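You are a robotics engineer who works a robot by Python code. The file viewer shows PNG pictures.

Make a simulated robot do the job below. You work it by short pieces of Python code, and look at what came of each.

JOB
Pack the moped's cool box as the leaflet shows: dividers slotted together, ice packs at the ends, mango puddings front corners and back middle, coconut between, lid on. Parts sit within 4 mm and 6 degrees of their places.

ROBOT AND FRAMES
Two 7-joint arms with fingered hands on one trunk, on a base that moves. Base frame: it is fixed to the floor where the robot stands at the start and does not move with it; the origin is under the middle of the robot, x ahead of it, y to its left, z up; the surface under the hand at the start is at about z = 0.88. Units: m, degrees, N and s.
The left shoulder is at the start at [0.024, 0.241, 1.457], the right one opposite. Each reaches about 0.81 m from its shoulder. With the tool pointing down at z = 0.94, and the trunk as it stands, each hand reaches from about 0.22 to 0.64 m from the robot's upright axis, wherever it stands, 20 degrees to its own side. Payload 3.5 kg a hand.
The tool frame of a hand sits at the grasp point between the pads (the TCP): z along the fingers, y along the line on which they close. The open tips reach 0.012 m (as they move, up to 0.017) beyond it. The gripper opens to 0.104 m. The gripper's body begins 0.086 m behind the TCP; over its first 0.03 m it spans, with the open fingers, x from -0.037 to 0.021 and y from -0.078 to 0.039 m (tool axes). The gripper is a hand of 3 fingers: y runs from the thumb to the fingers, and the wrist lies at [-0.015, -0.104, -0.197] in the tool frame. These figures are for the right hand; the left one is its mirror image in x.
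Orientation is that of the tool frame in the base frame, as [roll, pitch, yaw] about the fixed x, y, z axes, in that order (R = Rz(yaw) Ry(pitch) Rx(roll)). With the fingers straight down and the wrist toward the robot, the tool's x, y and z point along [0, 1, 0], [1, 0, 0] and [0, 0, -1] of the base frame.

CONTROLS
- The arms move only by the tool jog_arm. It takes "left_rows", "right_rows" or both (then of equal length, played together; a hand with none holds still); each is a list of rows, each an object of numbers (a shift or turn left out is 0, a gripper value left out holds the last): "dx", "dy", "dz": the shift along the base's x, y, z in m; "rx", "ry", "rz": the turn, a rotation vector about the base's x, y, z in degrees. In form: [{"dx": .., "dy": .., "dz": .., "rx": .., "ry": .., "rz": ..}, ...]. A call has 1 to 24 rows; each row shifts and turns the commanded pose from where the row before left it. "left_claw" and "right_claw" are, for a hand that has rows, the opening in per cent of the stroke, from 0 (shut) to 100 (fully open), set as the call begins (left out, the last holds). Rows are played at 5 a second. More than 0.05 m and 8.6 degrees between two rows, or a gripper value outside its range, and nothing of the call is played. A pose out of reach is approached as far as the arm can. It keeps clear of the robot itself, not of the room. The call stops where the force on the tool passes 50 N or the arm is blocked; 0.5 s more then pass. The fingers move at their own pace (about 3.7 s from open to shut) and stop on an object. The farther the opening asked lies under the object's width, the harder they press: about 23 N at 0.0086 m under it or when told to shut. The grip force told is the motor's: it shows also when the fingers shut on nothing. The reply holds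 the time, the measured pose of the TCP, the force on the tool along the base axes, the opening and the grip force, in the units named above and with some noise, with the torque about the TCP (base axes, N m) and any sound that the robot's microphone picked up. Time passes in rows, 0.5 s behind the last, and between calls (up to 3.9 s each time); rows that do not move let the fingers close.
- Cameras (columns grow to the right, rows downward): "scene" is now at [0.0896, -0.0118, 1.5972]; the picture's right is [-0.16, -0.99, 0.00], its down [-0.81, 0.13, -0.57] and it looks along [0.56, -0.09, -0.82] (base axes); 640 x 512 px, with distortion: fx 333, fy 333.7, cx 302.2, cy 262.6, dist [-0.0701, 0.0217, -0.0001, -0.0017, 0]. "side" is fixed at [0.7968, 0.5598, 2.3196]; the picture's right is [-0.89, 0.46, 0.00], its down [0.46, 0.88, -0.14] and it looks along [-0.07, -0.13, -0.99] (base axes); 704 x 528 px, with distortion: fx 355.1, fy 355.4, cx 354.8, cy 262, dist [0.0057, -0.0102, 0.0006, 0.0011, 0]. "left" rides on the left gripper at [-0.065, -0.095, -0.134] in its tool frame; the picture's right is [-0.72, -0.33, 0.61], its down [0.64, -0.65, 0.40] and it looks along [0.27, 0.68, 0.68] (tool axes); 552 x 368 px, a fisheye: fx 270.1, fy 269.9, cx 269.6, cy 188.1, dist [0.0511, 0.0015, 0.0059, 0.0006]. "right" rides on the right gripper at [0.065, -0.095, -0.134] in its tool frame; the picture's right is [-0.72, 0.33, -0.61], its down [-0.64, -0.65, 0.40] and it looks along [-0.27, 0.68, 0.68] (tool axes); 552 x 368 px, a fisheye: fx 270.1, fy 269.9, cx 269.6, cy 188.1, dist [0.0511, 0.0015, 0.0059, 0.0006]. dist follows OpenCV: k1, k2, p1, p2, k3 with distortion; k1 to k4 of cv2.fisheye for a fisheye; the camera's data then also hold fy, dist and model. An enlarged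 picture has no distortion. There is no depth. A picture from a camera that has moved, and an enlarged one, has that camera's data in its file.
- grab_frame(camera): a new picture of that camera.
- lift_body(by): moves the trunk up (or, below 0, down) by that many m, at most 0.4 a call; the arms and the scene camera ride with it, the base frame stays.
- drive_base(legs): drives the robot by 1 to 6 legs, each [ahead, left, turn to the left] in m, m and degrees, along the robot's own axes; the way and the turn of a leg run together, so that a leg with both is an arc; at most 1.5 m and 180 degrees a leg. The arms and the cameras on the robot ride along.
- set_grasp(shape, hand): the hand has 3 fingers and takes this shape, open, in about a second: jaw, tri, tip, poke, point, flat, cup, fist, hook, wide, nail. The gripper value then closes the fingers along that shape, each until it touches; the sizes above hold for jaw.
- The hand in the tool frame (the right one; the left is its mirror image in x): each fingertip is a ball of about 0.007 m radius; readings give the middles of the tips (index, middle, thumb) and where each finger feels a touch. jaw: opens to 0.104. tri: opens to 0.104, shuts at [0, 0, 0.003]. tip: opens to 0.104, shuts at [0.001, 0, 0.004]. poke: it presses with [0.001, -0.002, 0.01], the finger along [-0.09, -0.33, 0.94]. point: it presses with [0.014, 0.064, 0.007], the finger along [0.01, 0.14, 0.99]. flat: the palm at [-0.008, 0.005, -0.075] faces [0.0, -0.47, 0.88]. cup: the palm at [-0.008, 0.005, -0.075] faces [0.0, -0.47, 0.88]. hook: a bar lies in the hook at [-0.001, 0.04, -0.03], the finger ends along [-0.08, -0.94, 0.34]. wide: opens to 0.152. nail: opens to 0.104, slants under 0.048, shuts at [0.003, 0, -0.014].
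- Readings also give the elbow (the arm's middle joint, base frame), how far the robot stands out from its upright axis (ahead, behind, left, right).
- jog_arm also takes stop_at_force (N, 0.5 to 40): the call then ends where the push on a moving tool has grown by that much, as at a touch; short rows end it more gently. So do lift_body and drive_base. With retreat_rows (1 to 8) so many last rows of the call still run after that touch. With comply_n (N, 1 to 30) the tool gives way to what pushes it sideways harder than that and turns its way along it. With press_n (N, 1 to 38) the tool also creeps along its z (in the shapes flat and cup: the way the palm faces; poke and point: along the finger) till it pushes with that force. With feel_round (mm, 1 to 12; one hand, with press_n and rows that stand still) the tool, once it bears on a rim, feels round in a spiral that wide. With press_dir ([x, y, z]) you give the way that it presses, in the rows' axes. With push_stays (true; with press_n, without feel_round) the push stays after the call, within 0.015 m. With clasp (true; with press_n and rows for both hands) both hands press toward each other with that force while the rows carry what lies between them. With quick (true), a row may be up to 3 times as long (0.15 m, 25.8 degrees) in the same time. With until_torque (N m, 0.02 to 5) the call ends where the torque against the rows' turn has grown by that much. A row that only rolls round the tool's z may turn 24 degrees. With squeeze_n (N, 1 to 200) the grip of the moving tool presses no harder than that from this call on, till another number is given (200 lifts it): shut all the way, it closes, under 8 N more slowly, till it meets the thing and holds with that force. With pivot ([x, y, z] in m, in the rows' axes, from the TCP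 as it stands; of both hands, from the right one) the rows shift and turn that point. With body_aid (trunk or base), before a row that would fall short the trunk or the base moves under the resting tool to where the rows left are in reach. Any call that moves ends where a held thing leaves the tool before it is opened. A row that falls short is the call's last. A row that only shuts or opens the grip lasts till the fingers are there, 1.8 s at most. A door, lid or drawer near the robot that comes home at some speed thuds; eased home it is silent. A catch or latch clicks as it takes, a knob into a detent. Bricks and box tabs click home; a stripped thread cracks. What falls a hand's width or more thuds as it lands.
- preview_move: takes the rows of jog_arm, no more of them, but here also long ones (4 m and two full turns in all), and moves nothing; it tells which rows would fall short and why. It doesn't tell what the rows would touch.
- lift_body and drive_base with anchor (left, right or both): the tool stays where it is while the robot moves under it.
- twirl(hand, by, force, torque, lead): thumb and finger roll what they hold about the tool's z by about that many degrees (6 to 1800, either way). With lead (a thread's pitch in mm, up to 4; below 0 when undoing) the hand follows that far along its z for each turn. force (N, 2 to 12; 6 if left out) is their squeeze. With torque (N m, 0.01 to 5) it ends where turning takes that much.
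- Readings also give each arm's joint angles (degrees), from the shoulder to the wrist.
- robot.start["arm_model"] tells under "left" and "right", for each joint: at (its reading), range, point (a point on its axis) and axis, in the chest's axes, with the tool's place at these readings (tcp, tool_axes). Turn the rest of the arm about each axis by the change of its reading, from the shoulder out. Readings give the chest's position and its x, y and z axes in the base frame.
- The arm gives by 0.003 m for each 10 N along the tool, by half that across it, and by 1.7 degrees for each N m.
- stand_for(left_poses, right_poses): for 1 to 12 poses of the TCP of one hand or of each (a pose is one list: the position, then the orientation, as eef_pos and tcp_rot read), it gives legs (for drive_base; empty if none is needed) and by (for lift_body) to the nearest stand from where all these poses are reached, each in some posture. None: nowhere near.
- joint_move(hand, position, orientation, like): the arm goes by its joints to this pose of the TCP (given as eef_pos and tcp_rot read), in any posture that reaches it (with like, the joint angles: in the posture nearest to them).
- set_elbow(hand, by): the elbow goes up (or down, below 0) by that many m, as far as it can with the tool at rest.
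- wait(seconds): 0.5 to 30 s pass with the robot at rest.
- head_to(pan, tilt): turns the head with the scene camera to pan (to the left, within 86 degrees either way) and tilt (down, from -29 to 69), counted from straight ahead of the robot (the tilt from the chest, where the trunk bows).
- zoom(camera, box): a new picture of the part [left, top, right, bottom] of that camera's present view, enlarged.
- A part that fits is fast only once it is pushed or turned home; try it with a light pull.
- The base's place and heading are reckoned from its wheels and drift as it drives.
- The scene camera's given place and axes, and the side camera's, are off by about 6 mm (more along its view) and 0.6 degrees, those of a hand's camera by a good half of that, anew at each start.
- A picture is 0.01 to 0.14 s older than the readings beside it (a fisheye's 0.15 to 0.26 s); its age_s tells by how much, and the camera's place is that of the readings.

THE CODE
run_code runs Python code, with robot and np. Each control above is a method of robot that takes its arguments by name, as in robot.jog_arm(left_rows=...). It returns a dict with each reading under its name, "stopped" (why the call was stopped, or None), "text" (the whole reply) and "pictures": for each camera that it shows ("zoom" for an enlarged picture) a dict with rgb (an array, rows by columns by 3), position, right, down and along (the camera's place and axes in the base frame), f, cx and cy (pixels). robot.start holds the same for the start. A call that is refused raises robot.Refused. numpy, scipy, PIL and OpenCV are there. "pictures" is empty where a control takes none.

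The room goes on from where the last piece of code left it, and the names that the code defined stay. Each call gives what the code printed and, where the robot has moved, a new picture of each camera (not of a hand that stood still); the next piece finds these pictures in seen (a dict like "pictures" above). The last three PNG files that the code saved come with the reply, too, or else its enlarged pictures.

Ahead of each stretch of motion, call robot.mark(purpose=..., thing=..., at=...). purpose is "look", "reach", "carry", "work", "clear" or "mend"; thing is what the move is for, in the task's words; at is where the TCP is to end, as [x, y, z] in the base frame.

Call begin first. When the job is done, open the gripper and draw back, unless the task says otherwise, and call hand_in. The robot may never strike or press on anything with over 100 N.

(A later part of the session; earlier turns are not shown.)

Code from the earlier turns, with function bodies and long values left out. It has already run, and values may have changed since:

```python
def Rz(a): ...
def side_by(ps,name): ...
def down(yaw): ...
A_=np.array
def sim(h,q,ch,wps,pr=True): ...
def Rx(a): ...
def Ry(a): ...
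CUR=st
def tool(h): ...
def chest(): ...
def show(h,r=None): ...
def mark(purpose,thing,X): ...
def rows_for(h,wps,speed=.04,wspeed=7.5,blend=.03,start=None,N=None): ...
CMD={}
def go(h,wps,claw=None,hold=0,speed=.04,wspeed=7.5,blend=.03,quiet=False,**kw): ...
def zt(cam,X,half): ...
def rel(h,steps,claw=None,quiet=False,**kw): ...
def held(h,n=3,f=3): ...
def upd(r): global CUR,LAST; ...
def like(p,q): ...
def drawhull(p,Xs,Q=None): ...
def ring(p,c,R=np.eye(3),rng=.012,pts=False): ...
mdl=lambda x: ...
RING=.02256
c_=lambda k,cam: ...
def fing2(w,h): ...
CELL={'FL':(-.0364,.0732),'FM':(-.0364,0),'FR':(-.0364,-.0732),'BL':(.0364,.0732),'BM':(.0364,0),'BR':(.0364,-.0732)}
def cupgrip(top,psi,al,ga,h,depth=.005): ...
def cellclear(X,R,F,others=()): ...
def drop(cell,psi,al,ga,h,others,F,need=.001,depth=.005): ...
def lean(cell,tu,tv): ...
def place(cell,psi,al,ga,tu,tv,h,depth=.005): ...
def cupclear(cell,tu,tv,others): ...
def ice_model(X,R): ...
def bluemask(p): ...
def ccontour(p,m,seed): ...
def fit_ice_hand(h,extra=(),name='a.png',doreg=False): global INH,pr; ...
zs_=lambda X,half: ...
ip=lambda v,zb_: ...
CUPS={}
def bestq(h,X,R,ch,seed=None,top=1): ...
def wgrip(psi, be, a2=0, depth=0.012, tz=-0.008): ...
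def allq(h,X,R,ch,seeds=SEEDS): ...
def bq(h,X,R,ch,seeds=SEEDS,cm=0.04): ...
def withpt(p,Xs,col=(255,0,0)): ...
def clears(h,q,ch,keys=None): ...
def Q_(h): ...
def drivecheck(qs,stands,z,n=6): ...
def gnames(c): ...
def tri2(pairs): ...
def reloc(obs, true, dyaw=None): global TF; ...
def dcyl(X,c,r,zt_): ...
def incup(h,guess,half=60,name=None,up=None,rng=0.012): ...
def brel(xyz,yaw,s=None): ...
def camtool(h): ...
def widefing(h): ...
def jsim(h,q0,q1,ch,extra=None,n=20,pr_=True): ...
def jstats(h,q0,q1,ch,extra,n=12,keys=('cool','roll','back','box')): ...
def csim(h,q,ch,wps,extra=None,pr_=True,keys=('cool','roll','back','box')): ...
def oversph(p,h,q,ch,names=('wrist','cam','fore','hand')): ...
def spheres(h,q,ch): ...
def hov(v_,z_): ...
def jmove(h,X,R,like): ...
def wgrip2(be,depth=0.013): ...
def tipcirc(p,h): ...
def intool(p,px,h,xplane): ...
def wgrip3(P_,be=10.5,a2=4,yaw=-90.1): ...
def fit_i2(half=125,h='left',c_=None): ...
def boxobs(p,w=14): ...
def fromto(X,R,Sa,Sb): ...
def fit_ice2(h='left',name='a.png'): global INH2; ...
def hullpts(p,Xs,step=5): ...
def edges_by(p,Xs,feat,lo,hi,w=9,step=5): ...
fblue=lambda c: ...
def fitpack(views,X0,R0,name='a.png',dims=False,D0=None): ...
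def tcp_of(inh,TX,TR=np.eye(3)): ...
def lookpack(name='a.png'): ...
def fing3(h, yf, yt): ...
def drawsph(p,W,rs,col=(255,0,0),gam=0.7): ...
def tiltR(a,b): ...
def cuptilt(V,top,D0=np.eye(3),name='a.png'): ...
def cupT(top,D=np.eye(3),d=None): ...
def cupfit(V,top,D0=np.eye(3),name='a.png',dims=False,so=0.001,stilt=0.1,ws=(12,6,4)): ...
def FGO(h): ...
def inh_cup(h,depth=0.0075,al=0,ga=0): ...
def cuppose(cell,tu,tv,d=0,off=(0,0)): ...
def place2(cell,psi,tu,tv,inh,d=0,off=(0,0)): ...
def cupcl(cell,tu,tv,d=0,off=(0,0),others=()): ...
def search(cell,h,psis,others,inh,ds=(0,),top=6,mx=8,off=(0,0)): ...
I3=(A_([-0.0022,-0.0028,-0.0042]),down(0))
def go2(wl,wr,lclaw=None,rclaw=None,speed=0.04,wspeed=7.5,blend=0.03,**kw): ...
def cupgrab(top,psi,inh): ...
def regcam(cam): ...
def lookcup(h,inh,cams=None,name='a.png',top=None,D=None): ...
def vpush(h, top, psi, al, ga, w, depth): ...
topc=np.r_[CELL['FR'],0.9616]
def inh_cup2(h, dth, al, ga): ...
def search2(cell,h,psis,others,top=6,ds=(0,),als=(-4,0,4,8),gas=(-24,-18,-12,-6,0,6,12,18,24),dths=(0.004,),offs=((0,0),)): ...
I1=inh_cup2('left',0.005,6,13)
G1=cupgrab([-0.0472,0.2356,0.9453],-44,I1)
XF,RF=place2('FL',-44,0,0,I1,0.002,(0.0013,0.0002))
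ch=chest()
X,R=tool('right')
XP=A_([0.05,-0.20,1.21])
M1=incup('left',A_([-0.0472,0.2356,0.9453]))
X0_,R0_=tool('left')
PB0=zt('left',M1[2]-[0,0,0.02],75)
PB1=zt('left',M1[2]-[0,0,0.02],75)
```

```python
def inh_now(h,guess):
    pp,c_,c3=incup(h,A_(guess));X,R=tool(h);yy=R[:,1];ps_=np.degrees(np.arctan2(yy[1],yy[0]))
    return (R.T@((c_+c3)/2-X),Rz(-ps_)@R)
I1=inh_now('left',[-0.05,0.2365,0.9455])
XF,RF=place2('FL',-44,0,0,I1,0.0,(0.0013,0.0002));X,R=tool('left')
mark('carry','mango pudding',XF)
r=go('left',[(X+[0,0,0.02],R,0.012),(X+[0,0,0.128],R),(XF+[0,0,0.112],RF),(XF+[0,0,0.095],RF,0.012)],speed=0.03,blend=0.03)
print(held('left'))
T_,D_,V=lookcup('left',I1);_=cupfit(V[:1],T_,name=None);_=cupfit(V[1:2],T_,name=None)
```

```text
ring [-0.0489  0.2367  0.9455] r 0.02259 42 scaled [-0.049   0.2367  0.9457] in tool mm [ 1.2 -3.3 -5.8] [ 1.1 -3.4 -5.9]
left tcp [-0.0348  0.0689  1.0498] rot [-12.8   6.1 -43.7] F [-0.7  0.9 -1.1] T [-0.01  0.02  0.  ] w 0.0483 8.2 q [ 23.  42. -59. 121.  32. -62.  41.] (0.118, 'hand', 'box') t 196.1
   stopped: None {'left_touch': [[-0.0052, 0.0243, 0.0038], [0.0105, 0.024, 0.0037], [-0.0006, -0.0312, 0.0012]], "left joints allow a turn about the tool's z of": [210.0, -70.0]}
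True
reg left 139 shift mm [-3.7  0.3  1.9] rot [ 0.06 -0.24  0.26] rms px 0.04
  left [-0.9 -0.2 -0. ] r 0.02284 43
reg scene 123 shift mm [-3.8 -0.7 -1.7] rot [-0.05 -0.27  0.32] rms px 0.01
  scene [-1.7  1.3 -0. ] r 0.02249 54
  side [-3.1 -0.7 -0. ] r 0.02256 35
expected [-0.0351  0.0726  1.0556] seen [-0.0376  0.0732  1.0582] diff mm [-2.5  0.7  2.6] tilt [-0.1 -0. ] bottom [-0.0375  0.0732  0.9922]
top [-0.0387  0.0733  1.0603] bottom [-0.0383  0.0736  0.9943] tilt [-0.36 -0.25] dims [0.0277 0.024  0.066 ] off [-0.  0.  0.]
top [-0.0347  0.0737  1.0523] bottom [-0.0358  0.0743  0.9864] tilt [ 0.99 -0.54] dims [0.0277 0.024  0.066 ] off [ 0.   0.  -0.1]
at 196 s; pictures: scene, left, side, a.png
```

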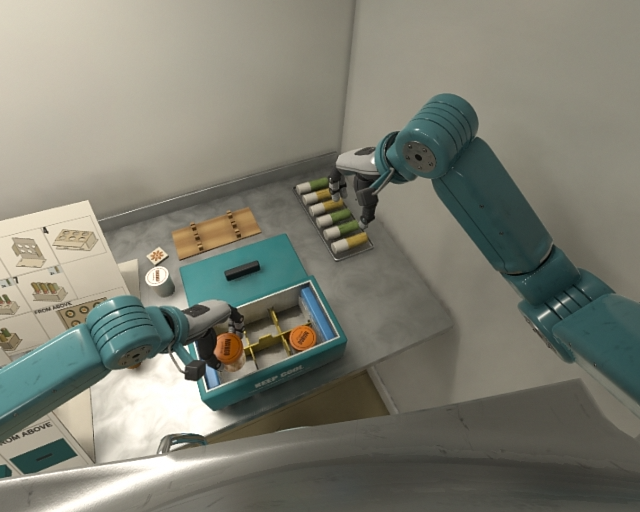

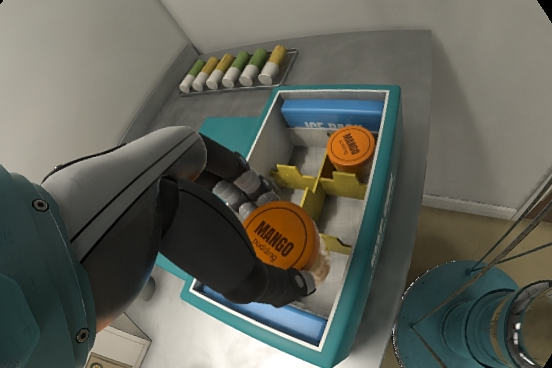

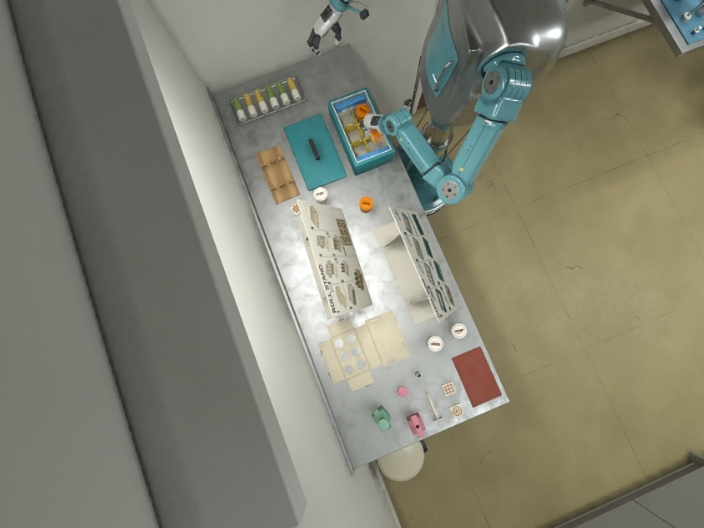

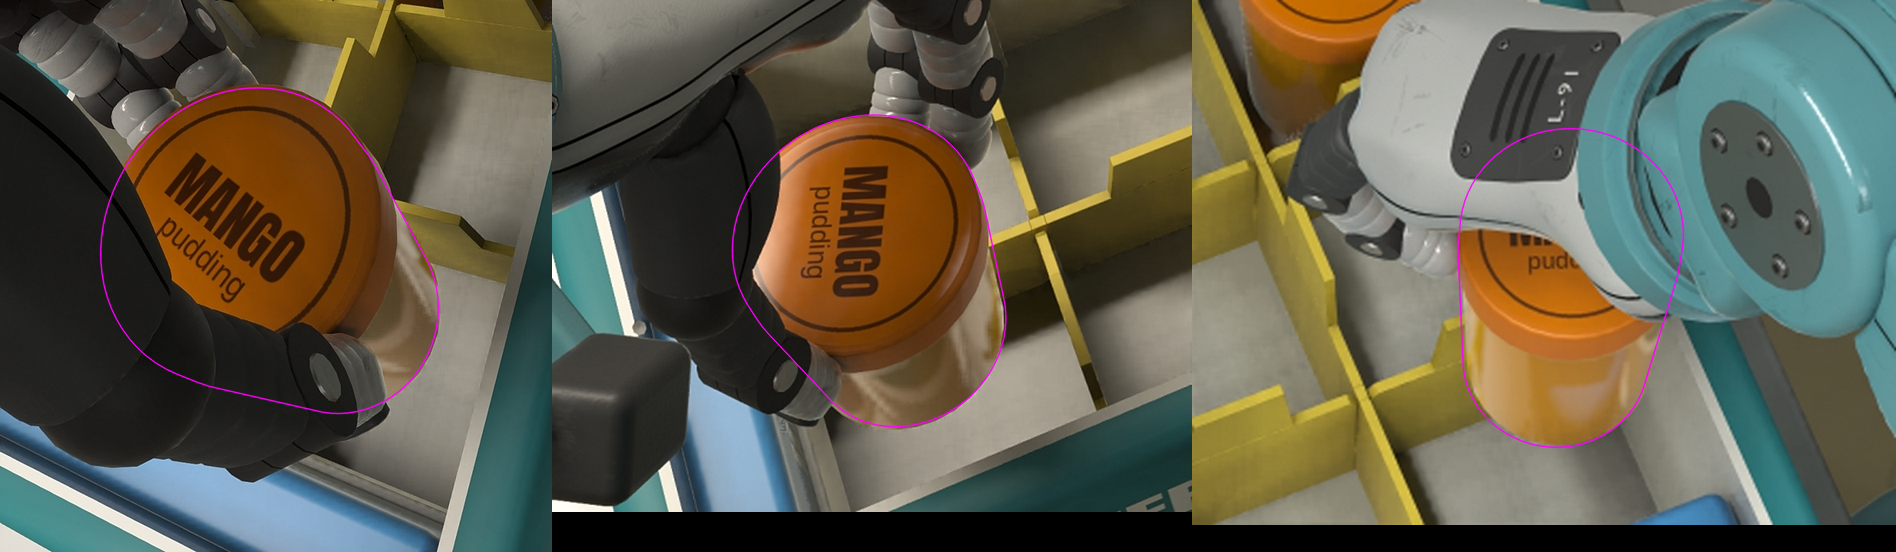

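```python
def lower_to(h,T_,target,dz_left,**kw):
    d=A_(target)+[0,0,dz_left]-T_;n=max(2,int(np.ceil(-d[2]/kw.pop('step',0.016))))
    rows=[[d[0]/2*(i<2),d[1]/2*(i<2),d[2]/n] for i in range(n)]+[[0,0,0]]*kw.pop('still',0)
    return rel(h,rows,**kw)
TG=A_([-0.0352,0.0734,0.9622])
r=lower_to('left',T_,TG,0.034)
T_,D_,V=lookcup('left',I1,name=None)
if np.linalg.norm((T_-TG)[:2])<0.003:
    r=lower_to('left',T_,TG,0.0,step=0.005,still=2,stop_at_force=3)
    T_,D_,V=lookcup('left',I1)
```

```text
left tcp [-0.0328  0.0698  0.9894] rot [-12.8   6.1 -43.7] F [-0.7  0.4 -0.9] T [ 0.   -0.01 -0.02] w 0.0484 8.1 q [ 20.  40. -61. 110.  28. -52.  38.] (0.056, 'hand', 'box') t 197.3
   stopped: None {'left_touch': [[-0.0049, 0.0237, 0.0043], [0.01, 0.0238, 0.0039], [0.0011, -0.0316, 0.0018]], "left joints allow a turn about the tool's z of": [200.0, -90.0]}
reg left 126 shift mm [-2.3  1.6  4.5] rot [ 0.05 -0.27  0.2 ] rms px 0.03
  left [0.8 0.3 0. ] r 0.02304 43
reg scene 124 shift mm [-3.2 -0.9 -0.4] rot [-0.01 -0.2   0.29] rms px 0.03
  scene [-1.4  2.  -0. ] r 0.02245 55
  side [-2.  1. -0.] r 0.02232 25
expected [-0.0332  0.0734  0.9952] seen [-0.0346  0.075   0.9975] diff mm [-1.4  1.5  2.3] tilt [-0.1 -0. ] bottom [-0.0345  0.075   0.9315]
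left tcp [-0.0333  0.0689  0.9529] rot [-12.8   6.1 -43.7] F [-0.8  0.4 -1.6] T [ 0.   -0.02  0.  ] w 0.0484 8.0 q [ 18.  37. -62. 103.  26. -47.  36.] (0.022, 'hand', 'box') t 199.5
   stopped: None {'left_mean force': [0.38, -0.05, -1.29], 'left_touch': [[-0.0052, 0.0247, 0.0041], [0.0096, 0.0236, 0.0035], [0.0011, -0.0309, 0.0023]], 'right_mean force': [0.27, 0.11, 0.19], "left joints allow a turn about the tool's z of": [30.0, -100.0]}
reg left 107 shift mm [-3.4  0.2  0.6] rot [ 0.08 -0.22  0.27] rms px 0.04
  left [-0.5 -0.  -0. ] r 0.02275 43
reg scene 123 shift mm [-4.5 -1.7 -2.1] rot [ 0.03 -0.35  0.32] rms px 0.03
  scene [-0.8  0.5 -0. ] r 0.02248 53
  side [-2.5 -0.9 -0. ] r 0.02256 25
expected [-0.0336  0.0725  0.9587] seen [-0.0354  0.0728  0.9611] diff mm [-1.8  0.4  2.4] tilt [-0.1 -0. ] bottom [-0.0353  0.0729  0.8951]
at 200 s; pictures: scene, left, side, a.png
```

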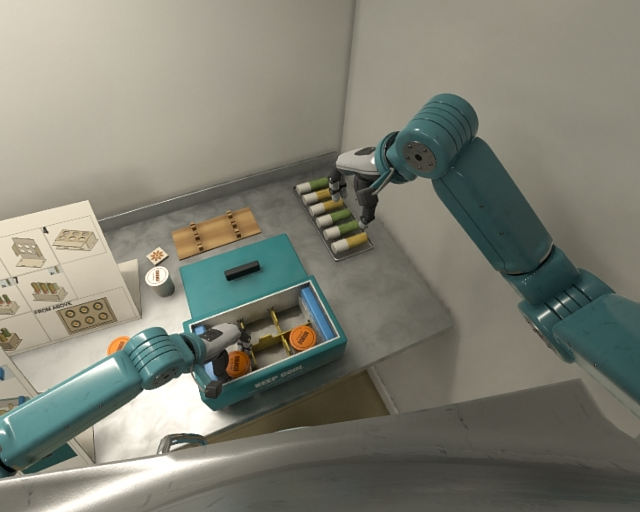

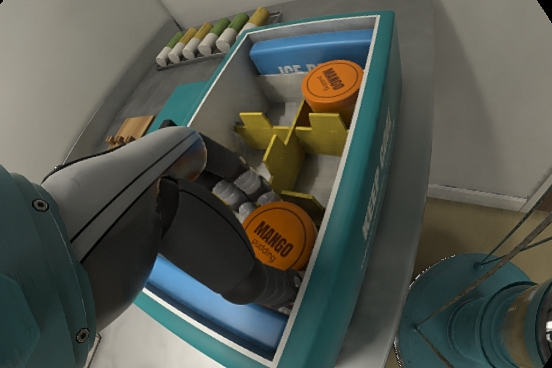

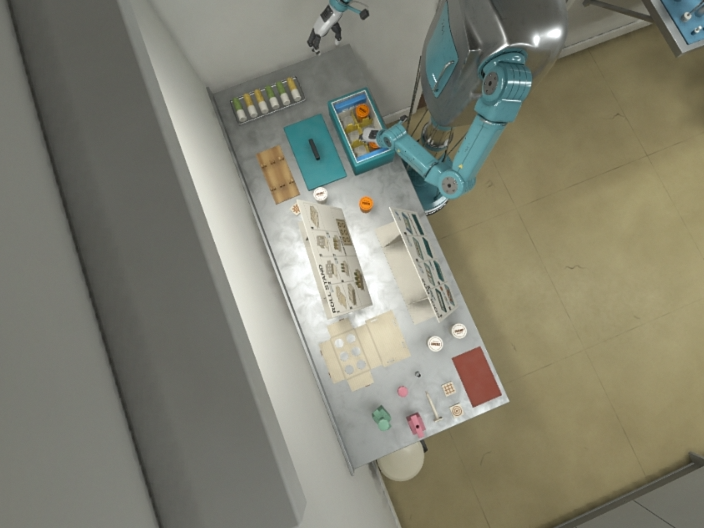

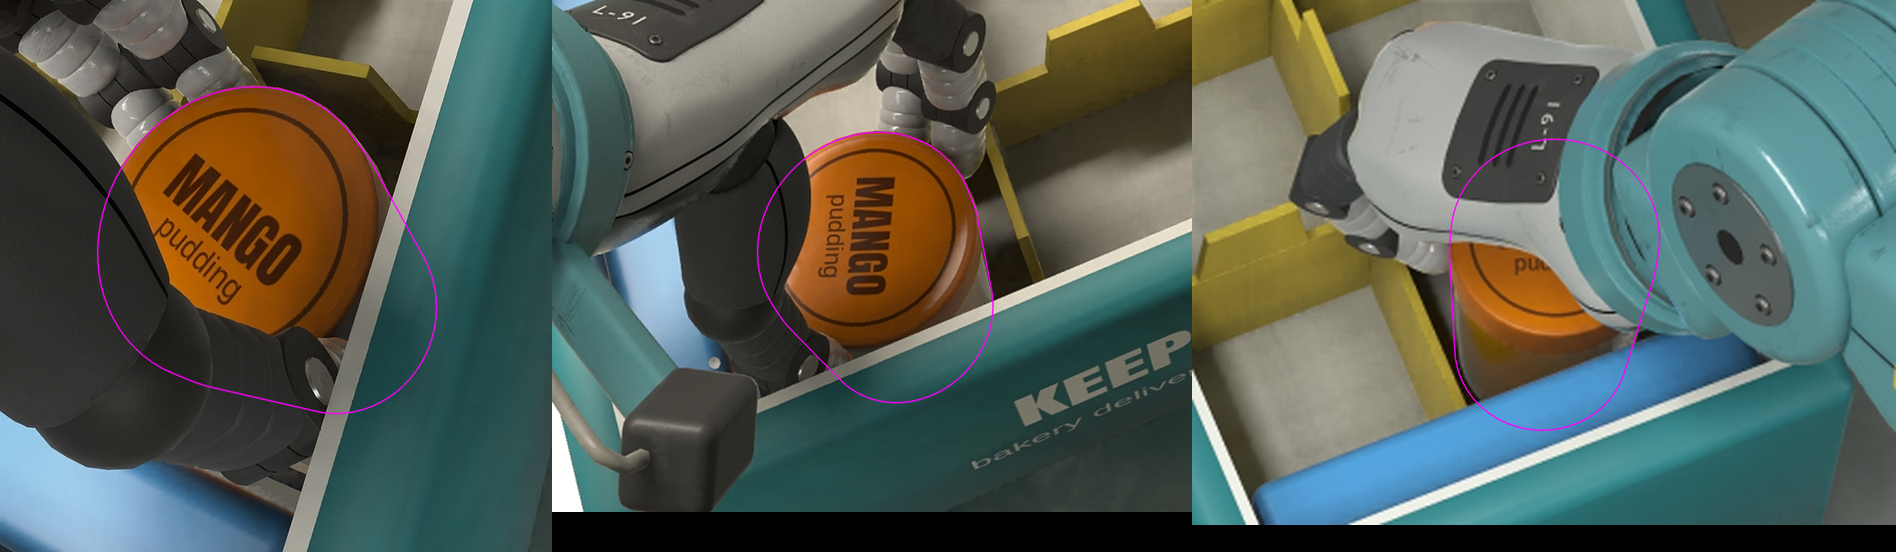

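```python
mark('clear','mango pudding',tool('left')[0]+[0,0,0.05])
r=rel('left',[[0,0,-0.0003],[0,0,0],[0,0,0],[0,0,0]],claw=39);print(CUR['left_fingertips'])
r=rel('left',[[0,0,0.004],[0,0,0.005],[0,0,0.008],[0,0,0.014],[0,0,0.018]])
T_,D_,V=lookcup('left',I1,top=np.r_[CELL['FL'],0.9615],D=np.eye(3))
I2c=inh_cup2('left',0.005,0,-16);XB,RB=place2('BM',-131,0,0,I2c,0.004)
for ps_ in (-40,-25,-10,5):
    G2=cupgrab(CUPS['m2'],ps_,I2c);print(ps_)
    _=sim('left',Q_('left'),chest(),[('h',G2[0]+[0,0,0.05],G2[1]),('g',)+G2,('up',G2[0]+[0,-0.04,0.125],Rz(-10)@G2[1]),('h',XB+[0,0,0.105],RB),('p',XB,RB)])
```

```text
left tcp [-0.033   0.0675  0.9556] rot [-12.8   6.2 -43.9] F [ 3.8 -0.2 -2.6] T [-0.03  0.05 -0.09] w 0.0598 0.1 q [ 18.  37. -62. 103.  27. -47.  36.] (0.022, 'hand', 'box') t 201.3
   stopped: None {'left_mean force': [3.01, -1.04, -0.6], 'left_touch': [None, None, [-0.0032, -0.0501, 0.0042]], 'right_mean force': [0.04, 0.26, -0.17], "left joints allow a turn about the tool's z of": [30.0, -100.0]}
[[-0.0057, 0.0336, 0.0038], [0.0114, 0.0337, 0.0039], [0.0013, -0.0413, 0.0023]]
left tcp [-0.0337  0.0692  1.0031] rot [-12.8   6.2 -43.7] F [0.  0.  0.2] T [0.   0.   0.03] w 0.0615 0.0 q [ 21.  40. -61. 113.  28. -54.  39.] (0.07, 'hand', 'box') t 202.8
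   stopped: None {"left joints allow a turn about the tool's z of": [200.0, -90.0]}
reg left 129 shift mm [-3.8  0.2 -1. ] rot [ 0.08 -0.35  0.29] rms px 0.03
  left [ 0.7 -0.4  0. ] r 0.02249 50
reg scene 122 shift mm [-2.2  2.2 -0.5] rot [-0.28 -0.09  0.28] rms px 0.04
  scene [ 0.5 -0.3  0. ] r 0.02248 43
  side [ 1.  -0.4  0. ] r 0.02252 52
expected [-0.0364  0.0732  0.9615] seen [-0.0356  0.0728  0.9612] diff mm [ 0.8 -0.4 -0.3] tilt [0. 0.] bottom [-0.0356  0.0728  0.8952]
-40
  h [ 15.  63. -55. 106.  12. -38.  36.] err 0.000 marg 30.0 (0.04, 'hand', 'cool') elbow [-0.16  0.52  1.32]
  g [ 13.  56. -56.  96.   7. -32.  37.] err 0.000 marg 43.0 (0.032, 'wrist', 'cool') elbow [-0.17  0.5   1.29]
  up [ 27.  68. -59. 118.  26. -43.  24.] err 0.000 marg 26.0 (0.042, 'hand', 'cool') elbow [-0.14  0.53  1.35]
  h [ 57.  32. -82.  91.  91. -51. -75.] err 0.000 marg 26.0 (0.102, 'hand', 'cool') elbow [-0.03  0.36  1.32]
  p [ 47.  24. -82.  72.  94. -45. -93.] err 0.000 marg 47.0 (0.026, 'hand', 'box') elbow [-0.05  0.33  1.27]
-25
  h [ 14.  58. -53. 108.   6. -52.  49.] err 0.000 marg 29.0 (0.06, 'hand', 'cool') elbow [-0.16  0.51  1.3 ]
  g [ 12.  52. -54.  97.   0. -46.  51.] err 0.000 marg 41.0 (0.054, 'hand', 'cool') elbow [-0.17  0.49  1.27]
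  up [ 22.  63. -54. 120.  17. -58.  39.] err 0.000 marg 24.0 (0.063, 'hand', 'cool') elbow [-0.14  0.52  1.33]
  h [ 57.  32. -81.  91.  91. -51. -75.] err 0.000 marg 24.0 (0.117, 'hand', 'cool') elbow [-0.03  0.36  1.32]
  p [ 47.  24. -82.  72.  94. -45. -93.] err 0.000 marg 47.0 (0.026, 'hand', 'box') elbow [-0.05  0.33  1.27]
-10
  h [ 14.  53. -51. 107.   3. -66.  59.] err 0.000 marg 29.0 (0.069, 'hand', 'box') elbow [-0.16  0.49  1.28]
  g [ 13.  48. -53.  97.  -3. -59.  61.] err 0.000 marg 42.0 (0.074, 'hand', 'cool') elbow [-0.17  0.47  1.26]
  up [ 21.  56. -51. 120.  12. -72.  49.] err 0.000 marg 24.0 (0.083, 'hand', 'cool') elbow [-0.14  0.5   1.3 ]
  h [ 57.  32. -82.  91.  91. -51. -75.] err 0.000 marg 23.0 (0.119, 'elbow', 'cool') elbow [-0.03  0.36  1.32]
  p [ 47.  24. -82.  72.  94. -45. -93.] err 0.000 marg 47.0 (0.026, 'hand', 'box') elbow [-0.05  0.33  1.27]
5
  h [ 16.  47. -49. 105.   1. -78.  67.] err 0.000 marg 29.0 (0.07, 'hand', 'box') elbow [-0.16  0.46  1.26]
  g [ 15.  42. -51.  95.  -3. -71.  69.] err 0.000 marg 40.0 (0.065, 'cam', 'box') elbow [-0.16  0.45  1.24]
  up [ 21.  49. -49. 118.   7. -86.  57.] err 0.000 marg 26.0 (0.093, 'cam', 'box') elbow [-0.14  0.47  1.27]
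  h [ 57.  32. -82.  91.  91. -51. -75.] err 0.000 marg 23.0 (0.119, 'elbow', 'cool') elbow [-0.03  0.36  1.32]
  p [ 48.  24. -83.  72.  94. -45. -93.] err 0.000 marg 47.0 (0.026, 'hand', 'box') elbow [-0.05  0.33  1.28]
at 203 s; pictures: scene, left, side, a.png
```

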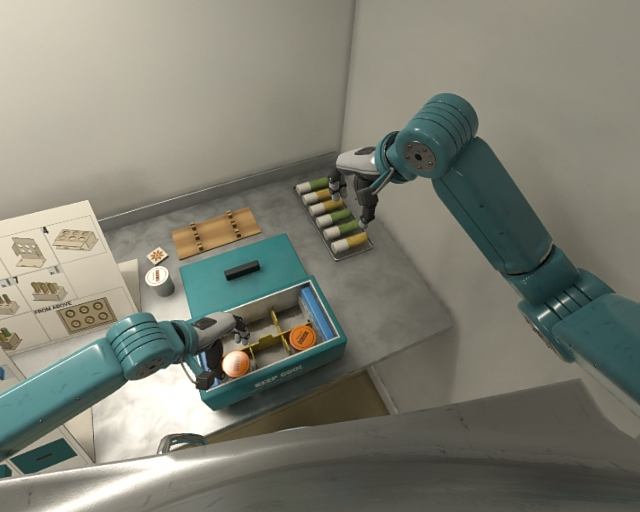

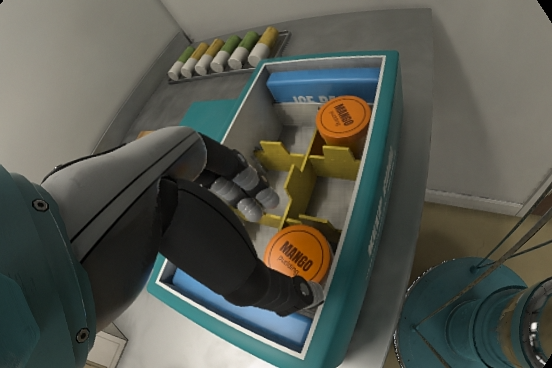

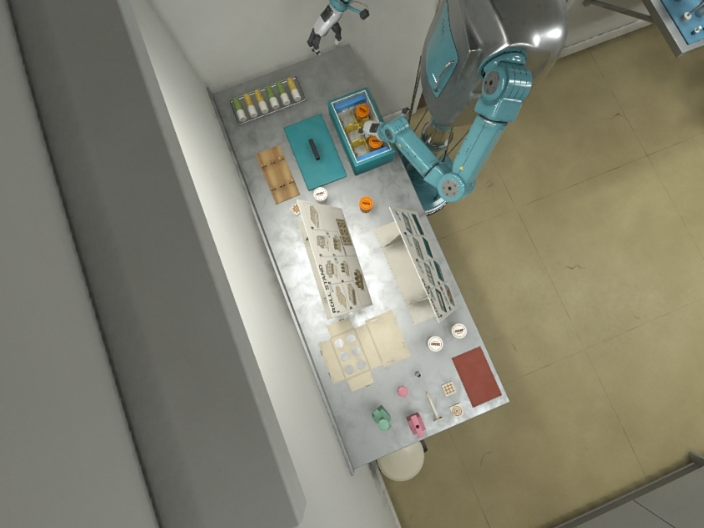

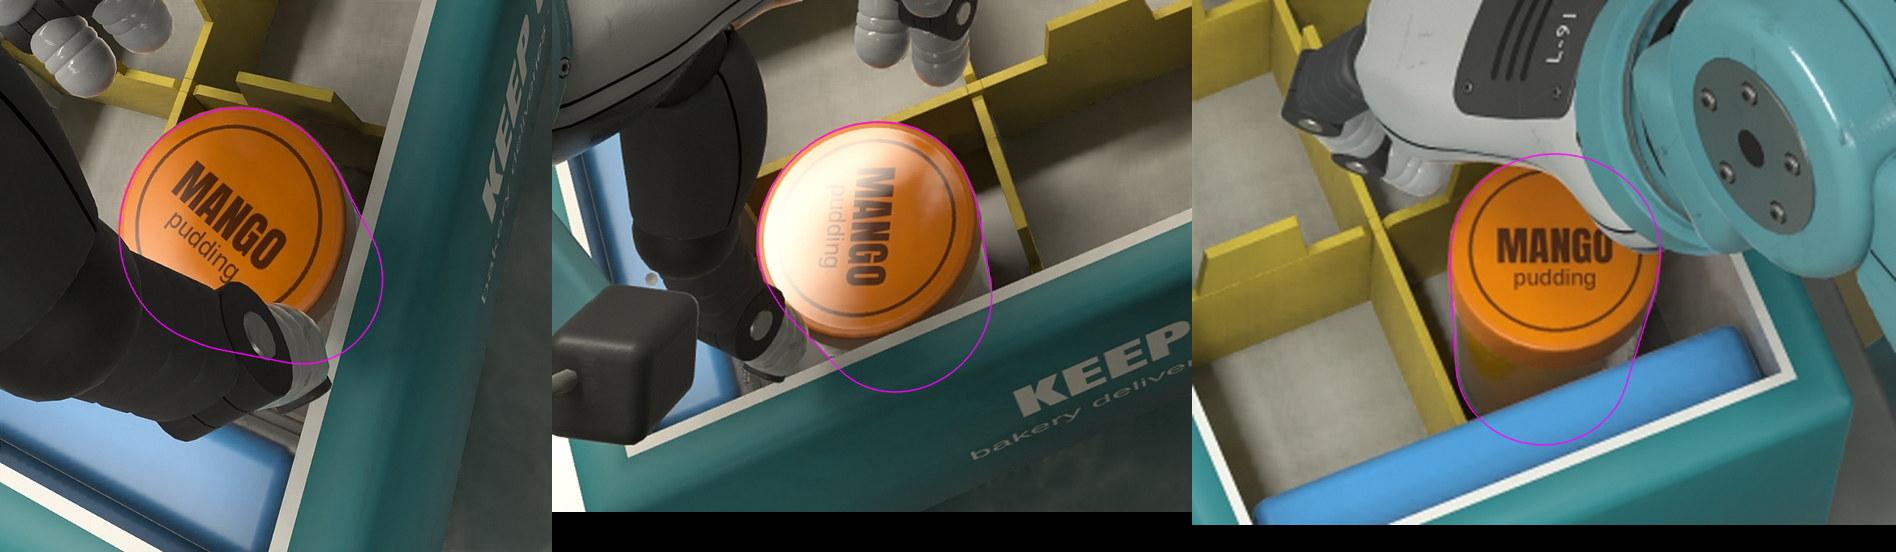

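```python
c_=ring(zt('scene',CUPS['m2'],28),CUPS['m2']);print(c_)
G2=cupgrab(CUPS['m2']+[0.002,-0.001,0],-30,I2c)
mark('reach','mango pudding',G2[0])
X,R=tool('left')
r=go('left',[(G2[0]+[-0.03,-0.05,0.075],Rz(-2)@G2[1]),(G2[0]+[0,0,0.035],G2[1],0.02)],claw=50,speed=0.035,blend=0.03)
M2=incup('left',CUPS['m2'])
G2=cupgrab((M2[1]+M2[2])/2,-30,I2c)
if np.linalg.norm(M2[2]-CUPS['m2'])<0.008:
    r=go('left',[G2],speed=0.011)
    M2=incup('left',(M2[1]+M2[2])/2);print(I2c[0]*1000)
    print(A_(CUR['left_fingertips'])@tool('left')[1].T+tool('left')[0]-M2[2])
```

```text
(array([0.1085, 0.2871, 0.945 ]), np.float64(0.02208891873296455), 13)
left tcp [0.1    0.2897 0.9767] rot [ 15.8  -0.2 -30.5] F [ 0.8 -0.2 -0.6] T [ 0.   -0.02 -0.03] w 0.0756 0.1 q [ 14.  58. -54. 104.   6. -45.  46.] (0.051, 'hand', 'cool') t 205.5
   stopped: None {"left joints allow a turn about the tool's z of": [220.0, -210.0]}
ring [0.102 0.293 0.945] r 0.02263 72 scaled [0.1016 0.2928 0.9455] in tool mm [-4.9 -0.  31.6] [-5.1 -0.3 31. ]
left tcp [0.1001 0.2894 0.9435] rot [ 15.8  -0.2 -29.9] F [-0.4 -0.2  0. ] T [0.01 0.03 0.  ] w 0.0756 0.0 q [ 13.  54. -54.  97.   2. -42.  47.] (0.048, 'hand', 'cool') t 206.7
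   stopped: None {"left joints allow a turn about the tool's z of": [40.0, -190.0]}
ring [0.0999 0.2923 0.9452] r 0.02228 53 scaled [0.1016 0.2928 0.9438] in tool mm [ 2.8 -1.6 -1. ] [ 3.7 -0.4  0.7]
[ 3.1474 -2.8    -1.299 ]
[[ 0.035  -0.0302 -0.0054]
 [ 0.0434 -0.0154  0.0001]
 [-0.0405  0.0202 -0.003 ]]
at 207 s; pictures: scene, left, side, 756_zoom.png, 759_zoom.png, 762_zoom.png
```

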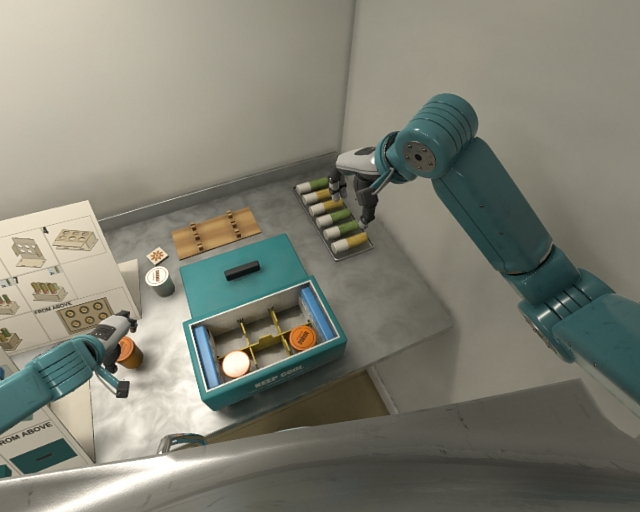

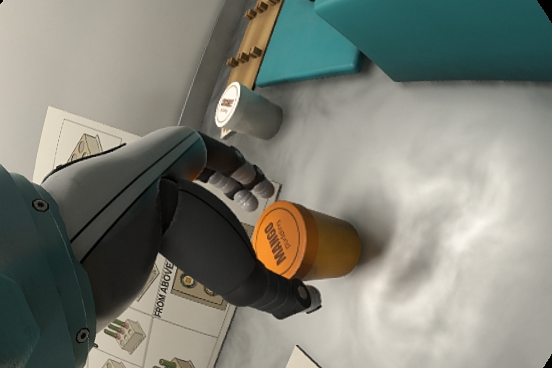

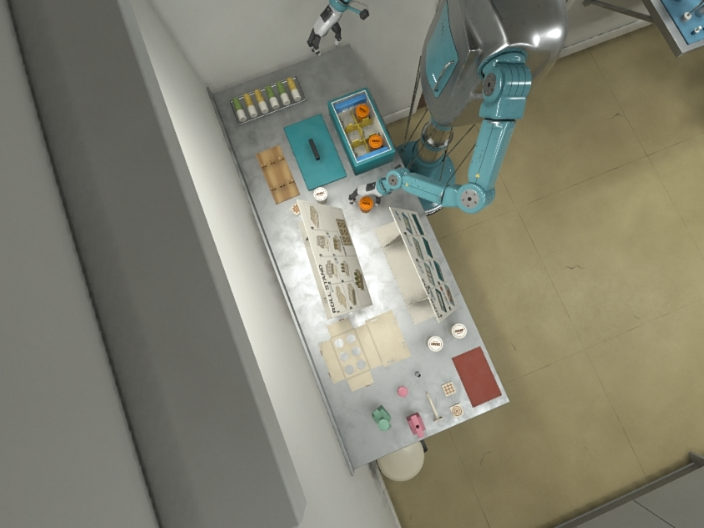

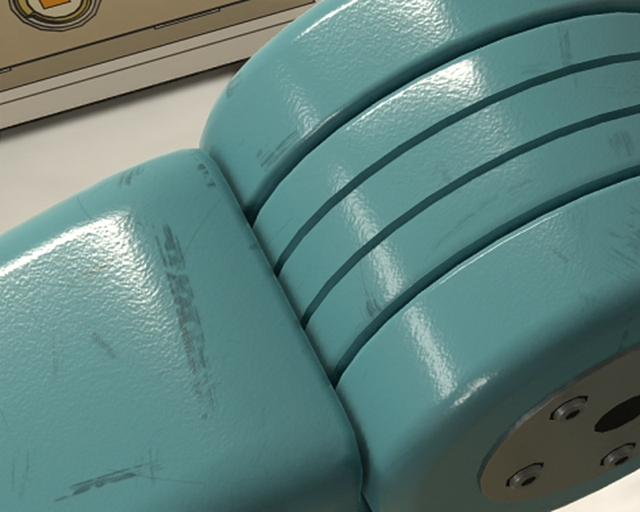

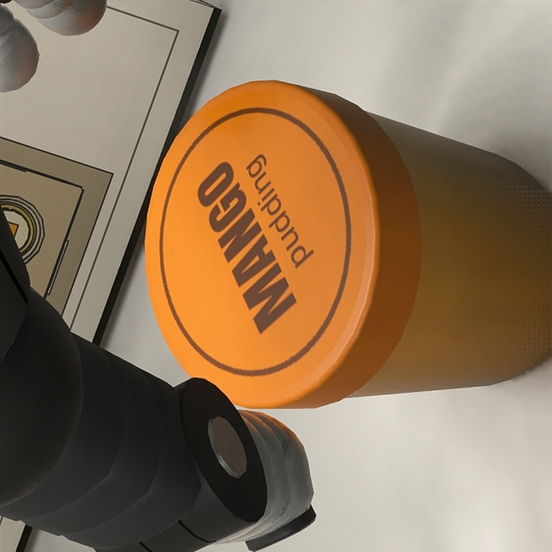

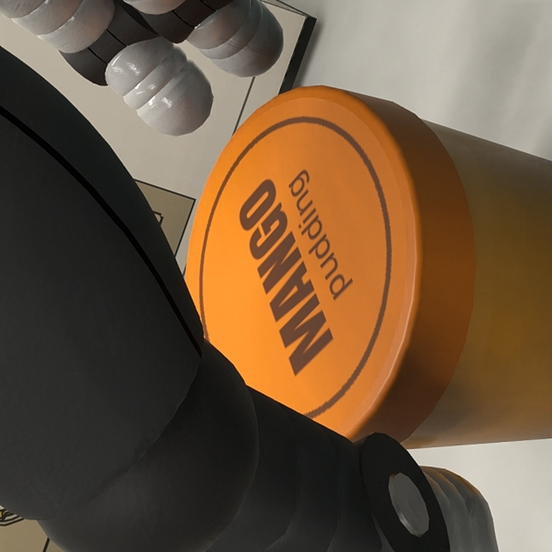

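```python
def inh_cup3(h,dmin,al,ga):
    s_=1 if h=='right' else -1;Rh=down(0)@Rx(al)@Ry(ga*s_);mid=A_([-0.0018*s_,-0.0028,0.0034])
    T3=A_([[0.006*s_,0.028,0.0037],[-0.011*s_,0.029,0.004],[0,-0.037,0.003]])
    return mid+Rh.T@A_([0,0,dmin+((T3-mid)@Rh.T)[:,2].max()]),Rh
def search3(cell,h,psis,others,d,als,gas,offs=((0,0),),dmin=0.004,top=1):
    F=FGO(h)
    for al in als:
        for ga in gas:
            inh=inh_cup3(h,dmin,al,ga);o=[]
            for ps_ in psis:
                for off in offs:
                    c_=cellclear(*place2(cell,ps_,0,0,inh,d,off),F,others);o.append((round(float(c_[0])*1000,1),ps_,off,c_[1:]))
            print(cell,'d',d,'al',al,'ga',ga,sorted(o,reverse=True)[:top])
for d in (0.003,0.006): search3('BM','left',range(-142,-80,2),('FR','FL'),d,(0,),(0,-5,-10,-16))
```

```text
BM d 0.003 al 0 ga 0 [(-0.5, -132, (0, 0), ('tab1-1', 'mid0'))]
BM d 0.003 al 0 ga -5 [(0.3, -134, (0, 0), ('wallB', 'th1o'))]
BM d 0.003 al 0 ga -10 [(0.8, -134, (0, 0), ('tab1-1', 'mid0'))]
BM d 0.003 al 0 ga -16 [(0.3, -132, (0, 0), ('tab1-1', 'mid0'))]
BM d 0.006 al 0 ga 0 [(1.3, -130, (0, 0), ('tab1-1', 'mid0o'))]
BM d 0.006 al 0 ga -5 [(2.2, -130, (0, 0), ('tab1-1', 'mid0o'))]
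BM d 0.006 al 0 ga -10 [(2.6, -132, (0, 0), ('tab1-1', 'mid0'))]
BM d 0.006 al 0 ga -16 [(2.6, -132, (0, 0), ('ltab', 'idx0'))]
at 207 s; pictures: none, as the robot has not moved
```

```python
I2c=inh_cup3('left',0.004,0,-10);cm2=A_([0.1008,0.2926,0.9447]);G2=cupgrab(cm2,-30,I2c)
rows=rows_for('left',[G2],speed=0.004,wspeed=4);print(rows)
r=robot.jog_arm(left_rows=rows+[{'dx':0.0}]*5,left_claw=0,squeeze_n=8);upd(r);CMD.clear();show('left',r)
print(held('left'));I2c=inh_now('left',cm2+[-0.0015,0.001,0])
print(A_(CUR['left_fingertips'])@tool('left')[1].T-tool('left')[1]@I2c[0])
```

```text
[{'dx': 0.00027, 'dy': 0.00028, 'dz': -0.00039, 'rx': -2.32929, 'ry': 1.73029, 'rz': -0.05814}, {'dx': 0.00027, 'dy': 0.00028, 'dz': -0.00039, 'rx': -2.32929, 'ry': 1.73029, 'rz': -0.05814}]
left tcp [0.1011 0.2918 0.9429] rot [ 10.1   0.5 -29.9] F [-1.3 -0.2  0.5] T [-0.03 -0.    0.  ] w 0.0487 7.8 q [ 15.  56. -56.  95.  11. -36.  44.] (0.031, 'wrist', 'cool') t 208.6
   stopped: None {'left_mean force': [-0.2, 0.07, 0.11], 'left_touch': [[-0.005, 0.0234, 0.0033], [0.0097, 0.0231, 0.0035], [0.0013, -0.0308, 0.0031]], 'right_mean force': [-0.02, -0.05, 0.07], "left joints allow a turn about the tool's z of": [30.0, -190.0]}
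True
ring [0.1025 0.2936 0.9447] r 0.02267 47 scaled [0.1018 0.2934 0.9453] in tool mm [ 2.5  0.3 -1.4] [ 2.2 -0.2 -2.1]
[[ 0.0213 -0.0213 -0.0073]
 [ 0.0303 -0.0065 -0.0047]
 [-0.0322  0.017  -0.0049]]
at 209 s; pictures: scene, left, side, 766_zoom.png
```

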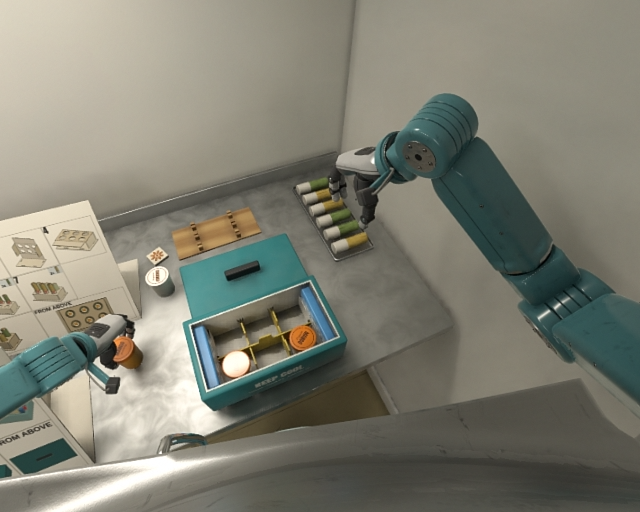

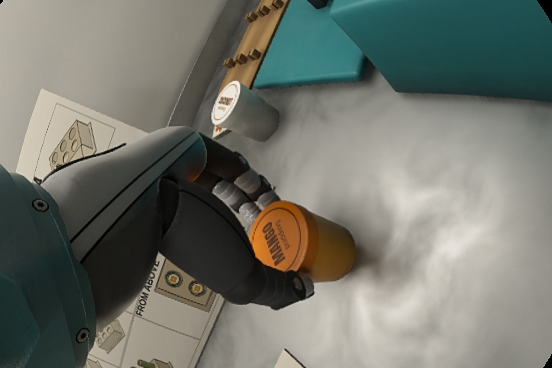

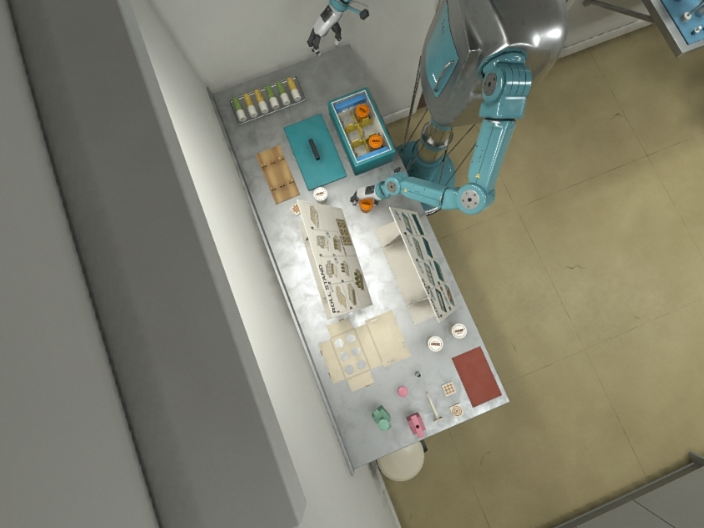

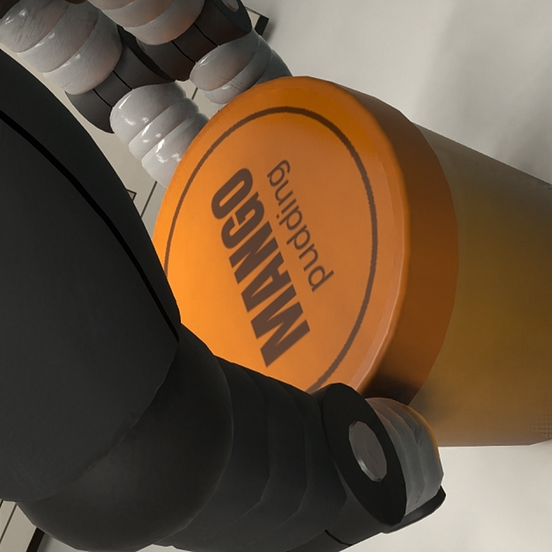

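```python
PB1=zt('left',cm2-[0,0,0.025],75);b_=cupfit([PB1],cm2,name=None)
I2c=(A_([0.0022,-0.0022,-0.0022]),I2c[1])
XB,RB=place2('BM',-132,0,0,I2c,0.0);X,R=tool('left')
if np.degrees(np.hypot(*b_[1][:2,2]))<3:
    mark('carry','mango pudding',XB)
    r=go('left',[(X+[0,0,0.02],R,0.012),(X+[-0.005,-0.05,0.128],Rz(-12)@R),(XB+[0.002,0,0.118],Rz(4)@RB),(XB+[0.002,0,0.095],RB,0.012)],speed=0.03,blend=0.03)
    print(held('left'))
    T_,D_,V=lookcup('left',I2c);_=cupfit(V[:1],T_,name=None);_=cupfit(V[1:2],T_,name=None)
```

```text
top [0.1038 0.293  0.9448] bottom [0.1016 0.2937 0.8789] tilt [ 1.89 -0.56] dims [0.0277 0.024  0.066 ] off [0. 0. 0.]
left tcp [ 0.0355 -0.001   1.0549] rot [  10.2    0.1 -131.8] F [-0.2  0.6 -0.7] T [-0.01 -0.01  0.03] w 0.0482 8.0 q [ 54.  27. -77.  83.  91. -60. -78.] (0.116, 'elbow', 'cool') t 213.1
   stopped: None {'left_touch': [[-0.0044, 0.0233, 0.0033], [0.0097, 0.0235, 0.0041], [0.001, -0.0311, 0.0026]], "left joints allow a turn about the tool's z of": [140.0, -150.0]}
True
reg left 116 shift mm [0.7 0.4 4.6] rot [0.02 0.01 0.52] rms px 0.03
  left [ 1.3 -3.6  0. ] r 0.02347 47
reg scene 147 shift mm [-4.2 -1.5 -1.9] rot [ 0.02 -0.33  0.31] rms px 0.02
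  scene [ 0.5  1.5 -0. ] r 0.02231 34
  side [ 7.2 -4.5  0. ] r 0.02218 9
expected [ 0.0383 -0.0005  1.0575] seen [0.0387 0.0009 1.0576] diff mm [0.4 1.5 0.2] tilt [0.2 0.4] bottom [0.0385 0.0005 0.9916]
top [0.0391 0.0012 1.057 ] bottom [ 0.039  -0.0048  0.9913] tilt [0.1  5.18] dims [0.0277 0.024  0.066 ] off [ 0.  0. -0.]
top [0.0401 0.001  1.0556] bottom [ 0.0406 -0.0008  0.9896] tilt [-0.38  1.58] dims [0.0277 0.024  0.066 ] off [ 0.  0. -0.]
at 213 s; pictures: scene, left, side, a.png
```

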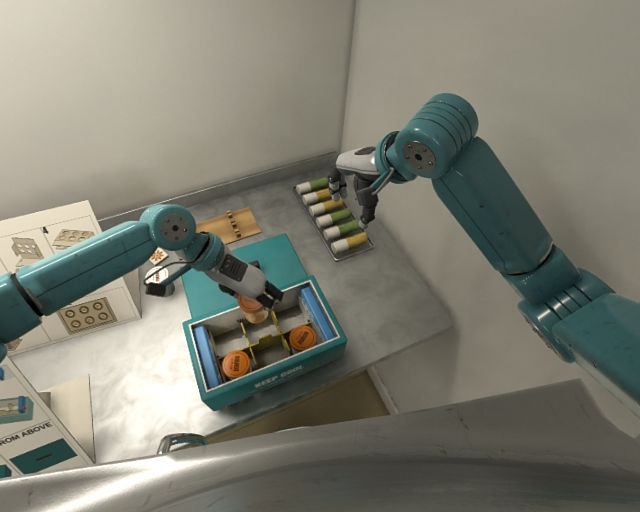

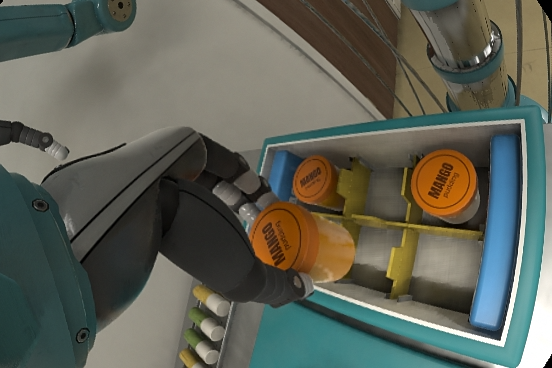

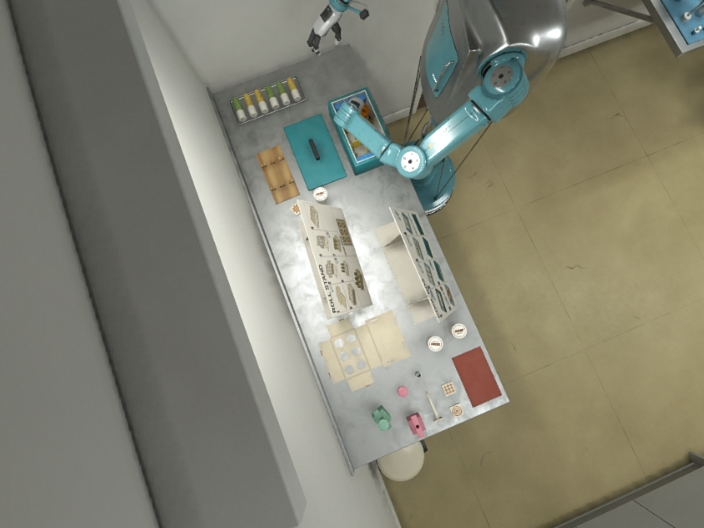

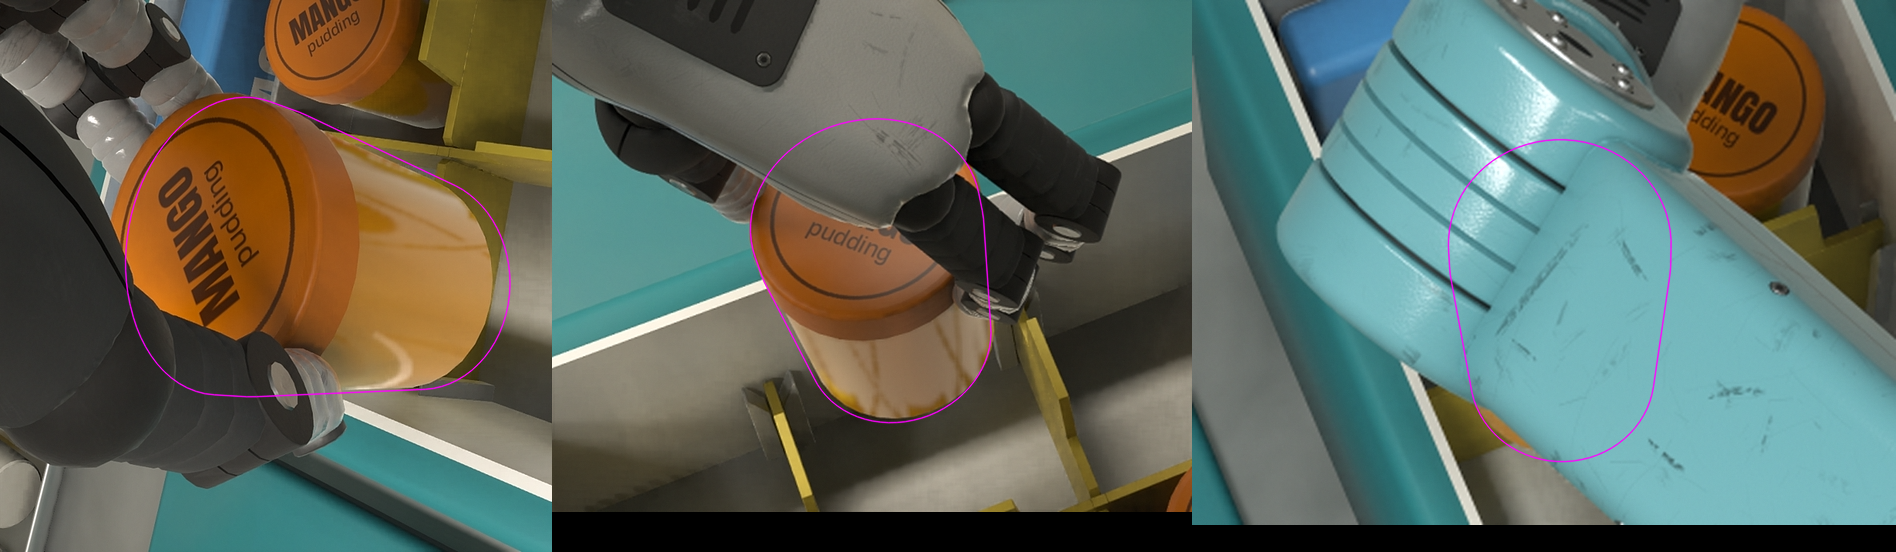

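```python
def lookcup(h,inh,cams=None,name='a.png',top=None,D=None,bias=(0,0,0.0024)):
    if top is None:
        X,R=tool(h);top=X+R@inh[0]+bias;D=R@inh[1].T;D=tiltR(D[0,2],D[1,2])
    prs=[];V=[]
    for cam in cams or (h,'scene','side'):
        try:
            pp=zs_(top-[0,0,0.015],16) if cam=='side' else like(zt(cam,top-[0,0,0.02],32 if cam=='scene' else 72),regcam(cam))
            V.append(pp);c_,rr_,n_=ring(pp,top,D,0.008);print(' ',cam,np.round((c_-top)*1000,1),'r %.5f'%rr_,n_,'scaled',np.round((pp['position']+(c_-pp['position'])*0.02248/rr_-top)*1000,1))
            if n_>=20 and abs(rr_-RING)<(0.0014 if cam==h else 0.0005): prs.append((pp,c_))
        except Exception as ex: print(' ',cam,'no',repr(ex)[:60])
    T_=top
    if prs:
        A=np.eye(3)*0.02;b=top*0.02
        for p_,c_ in prs:
            d=c_-p_['position'];d/=np.linalg.norm(d);M=np.eye(3)-np.outer(d,d);A+=M;b=b+M@p_['position']
        T_=np.linalg.solve(A,b)
    print('expected',top,'seen',T_,'diff mm',np.round((T_-top)*1000,1),'tilt',np.round(np.degrees(D[:2,2]),1),'bottom',T_-D[:,2]*0.066)
    if name: side_by([drawhull(p_,[cupT(T_,D)]) for p_ in V],name)
    return T_,D,V
T_,D_,V=lookcup('left',I2c,('left','scene'));_=cupfit(V,T_,name='b.png',ws=(6,4))
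```

```text
reg left 116 shift mm [0.7 0.4 4.6] rot [0.02 0.02 0.52] rms px 0.03
  left [ 1.2 -1.   0. ] r 0.02302 46 scaled [1.1 2.1 2.9]
reg scene 147 shift mm [-4.4 -1.6 -2. ] rot [ 0.03 -0.34  0.31] rms px 0.02
  scene [-0.8  1.6 -0. ] r 0.02229 35 scaled [ 2.   1.3 -4.8]
expected [ 0.0383 -0.0005  1.0599] seen [0.0384 0.0005 1.0606] diff mm [0.1 1.  0.8] tilt [0.2 0.4] bottom [0.0382 0.0001 0.9946]
top [ 0.0384 -0.0001  1.0598] bottom [ 0.0388 -0.0015  0.9938] tilt [-0.35  1.25] dims [0.0277 0.024  0.066 ] off [ 0.1 -0.9  0.2 -0.1  0.9 -0.2]
at 213 s; pictures: a.png, b.png
```

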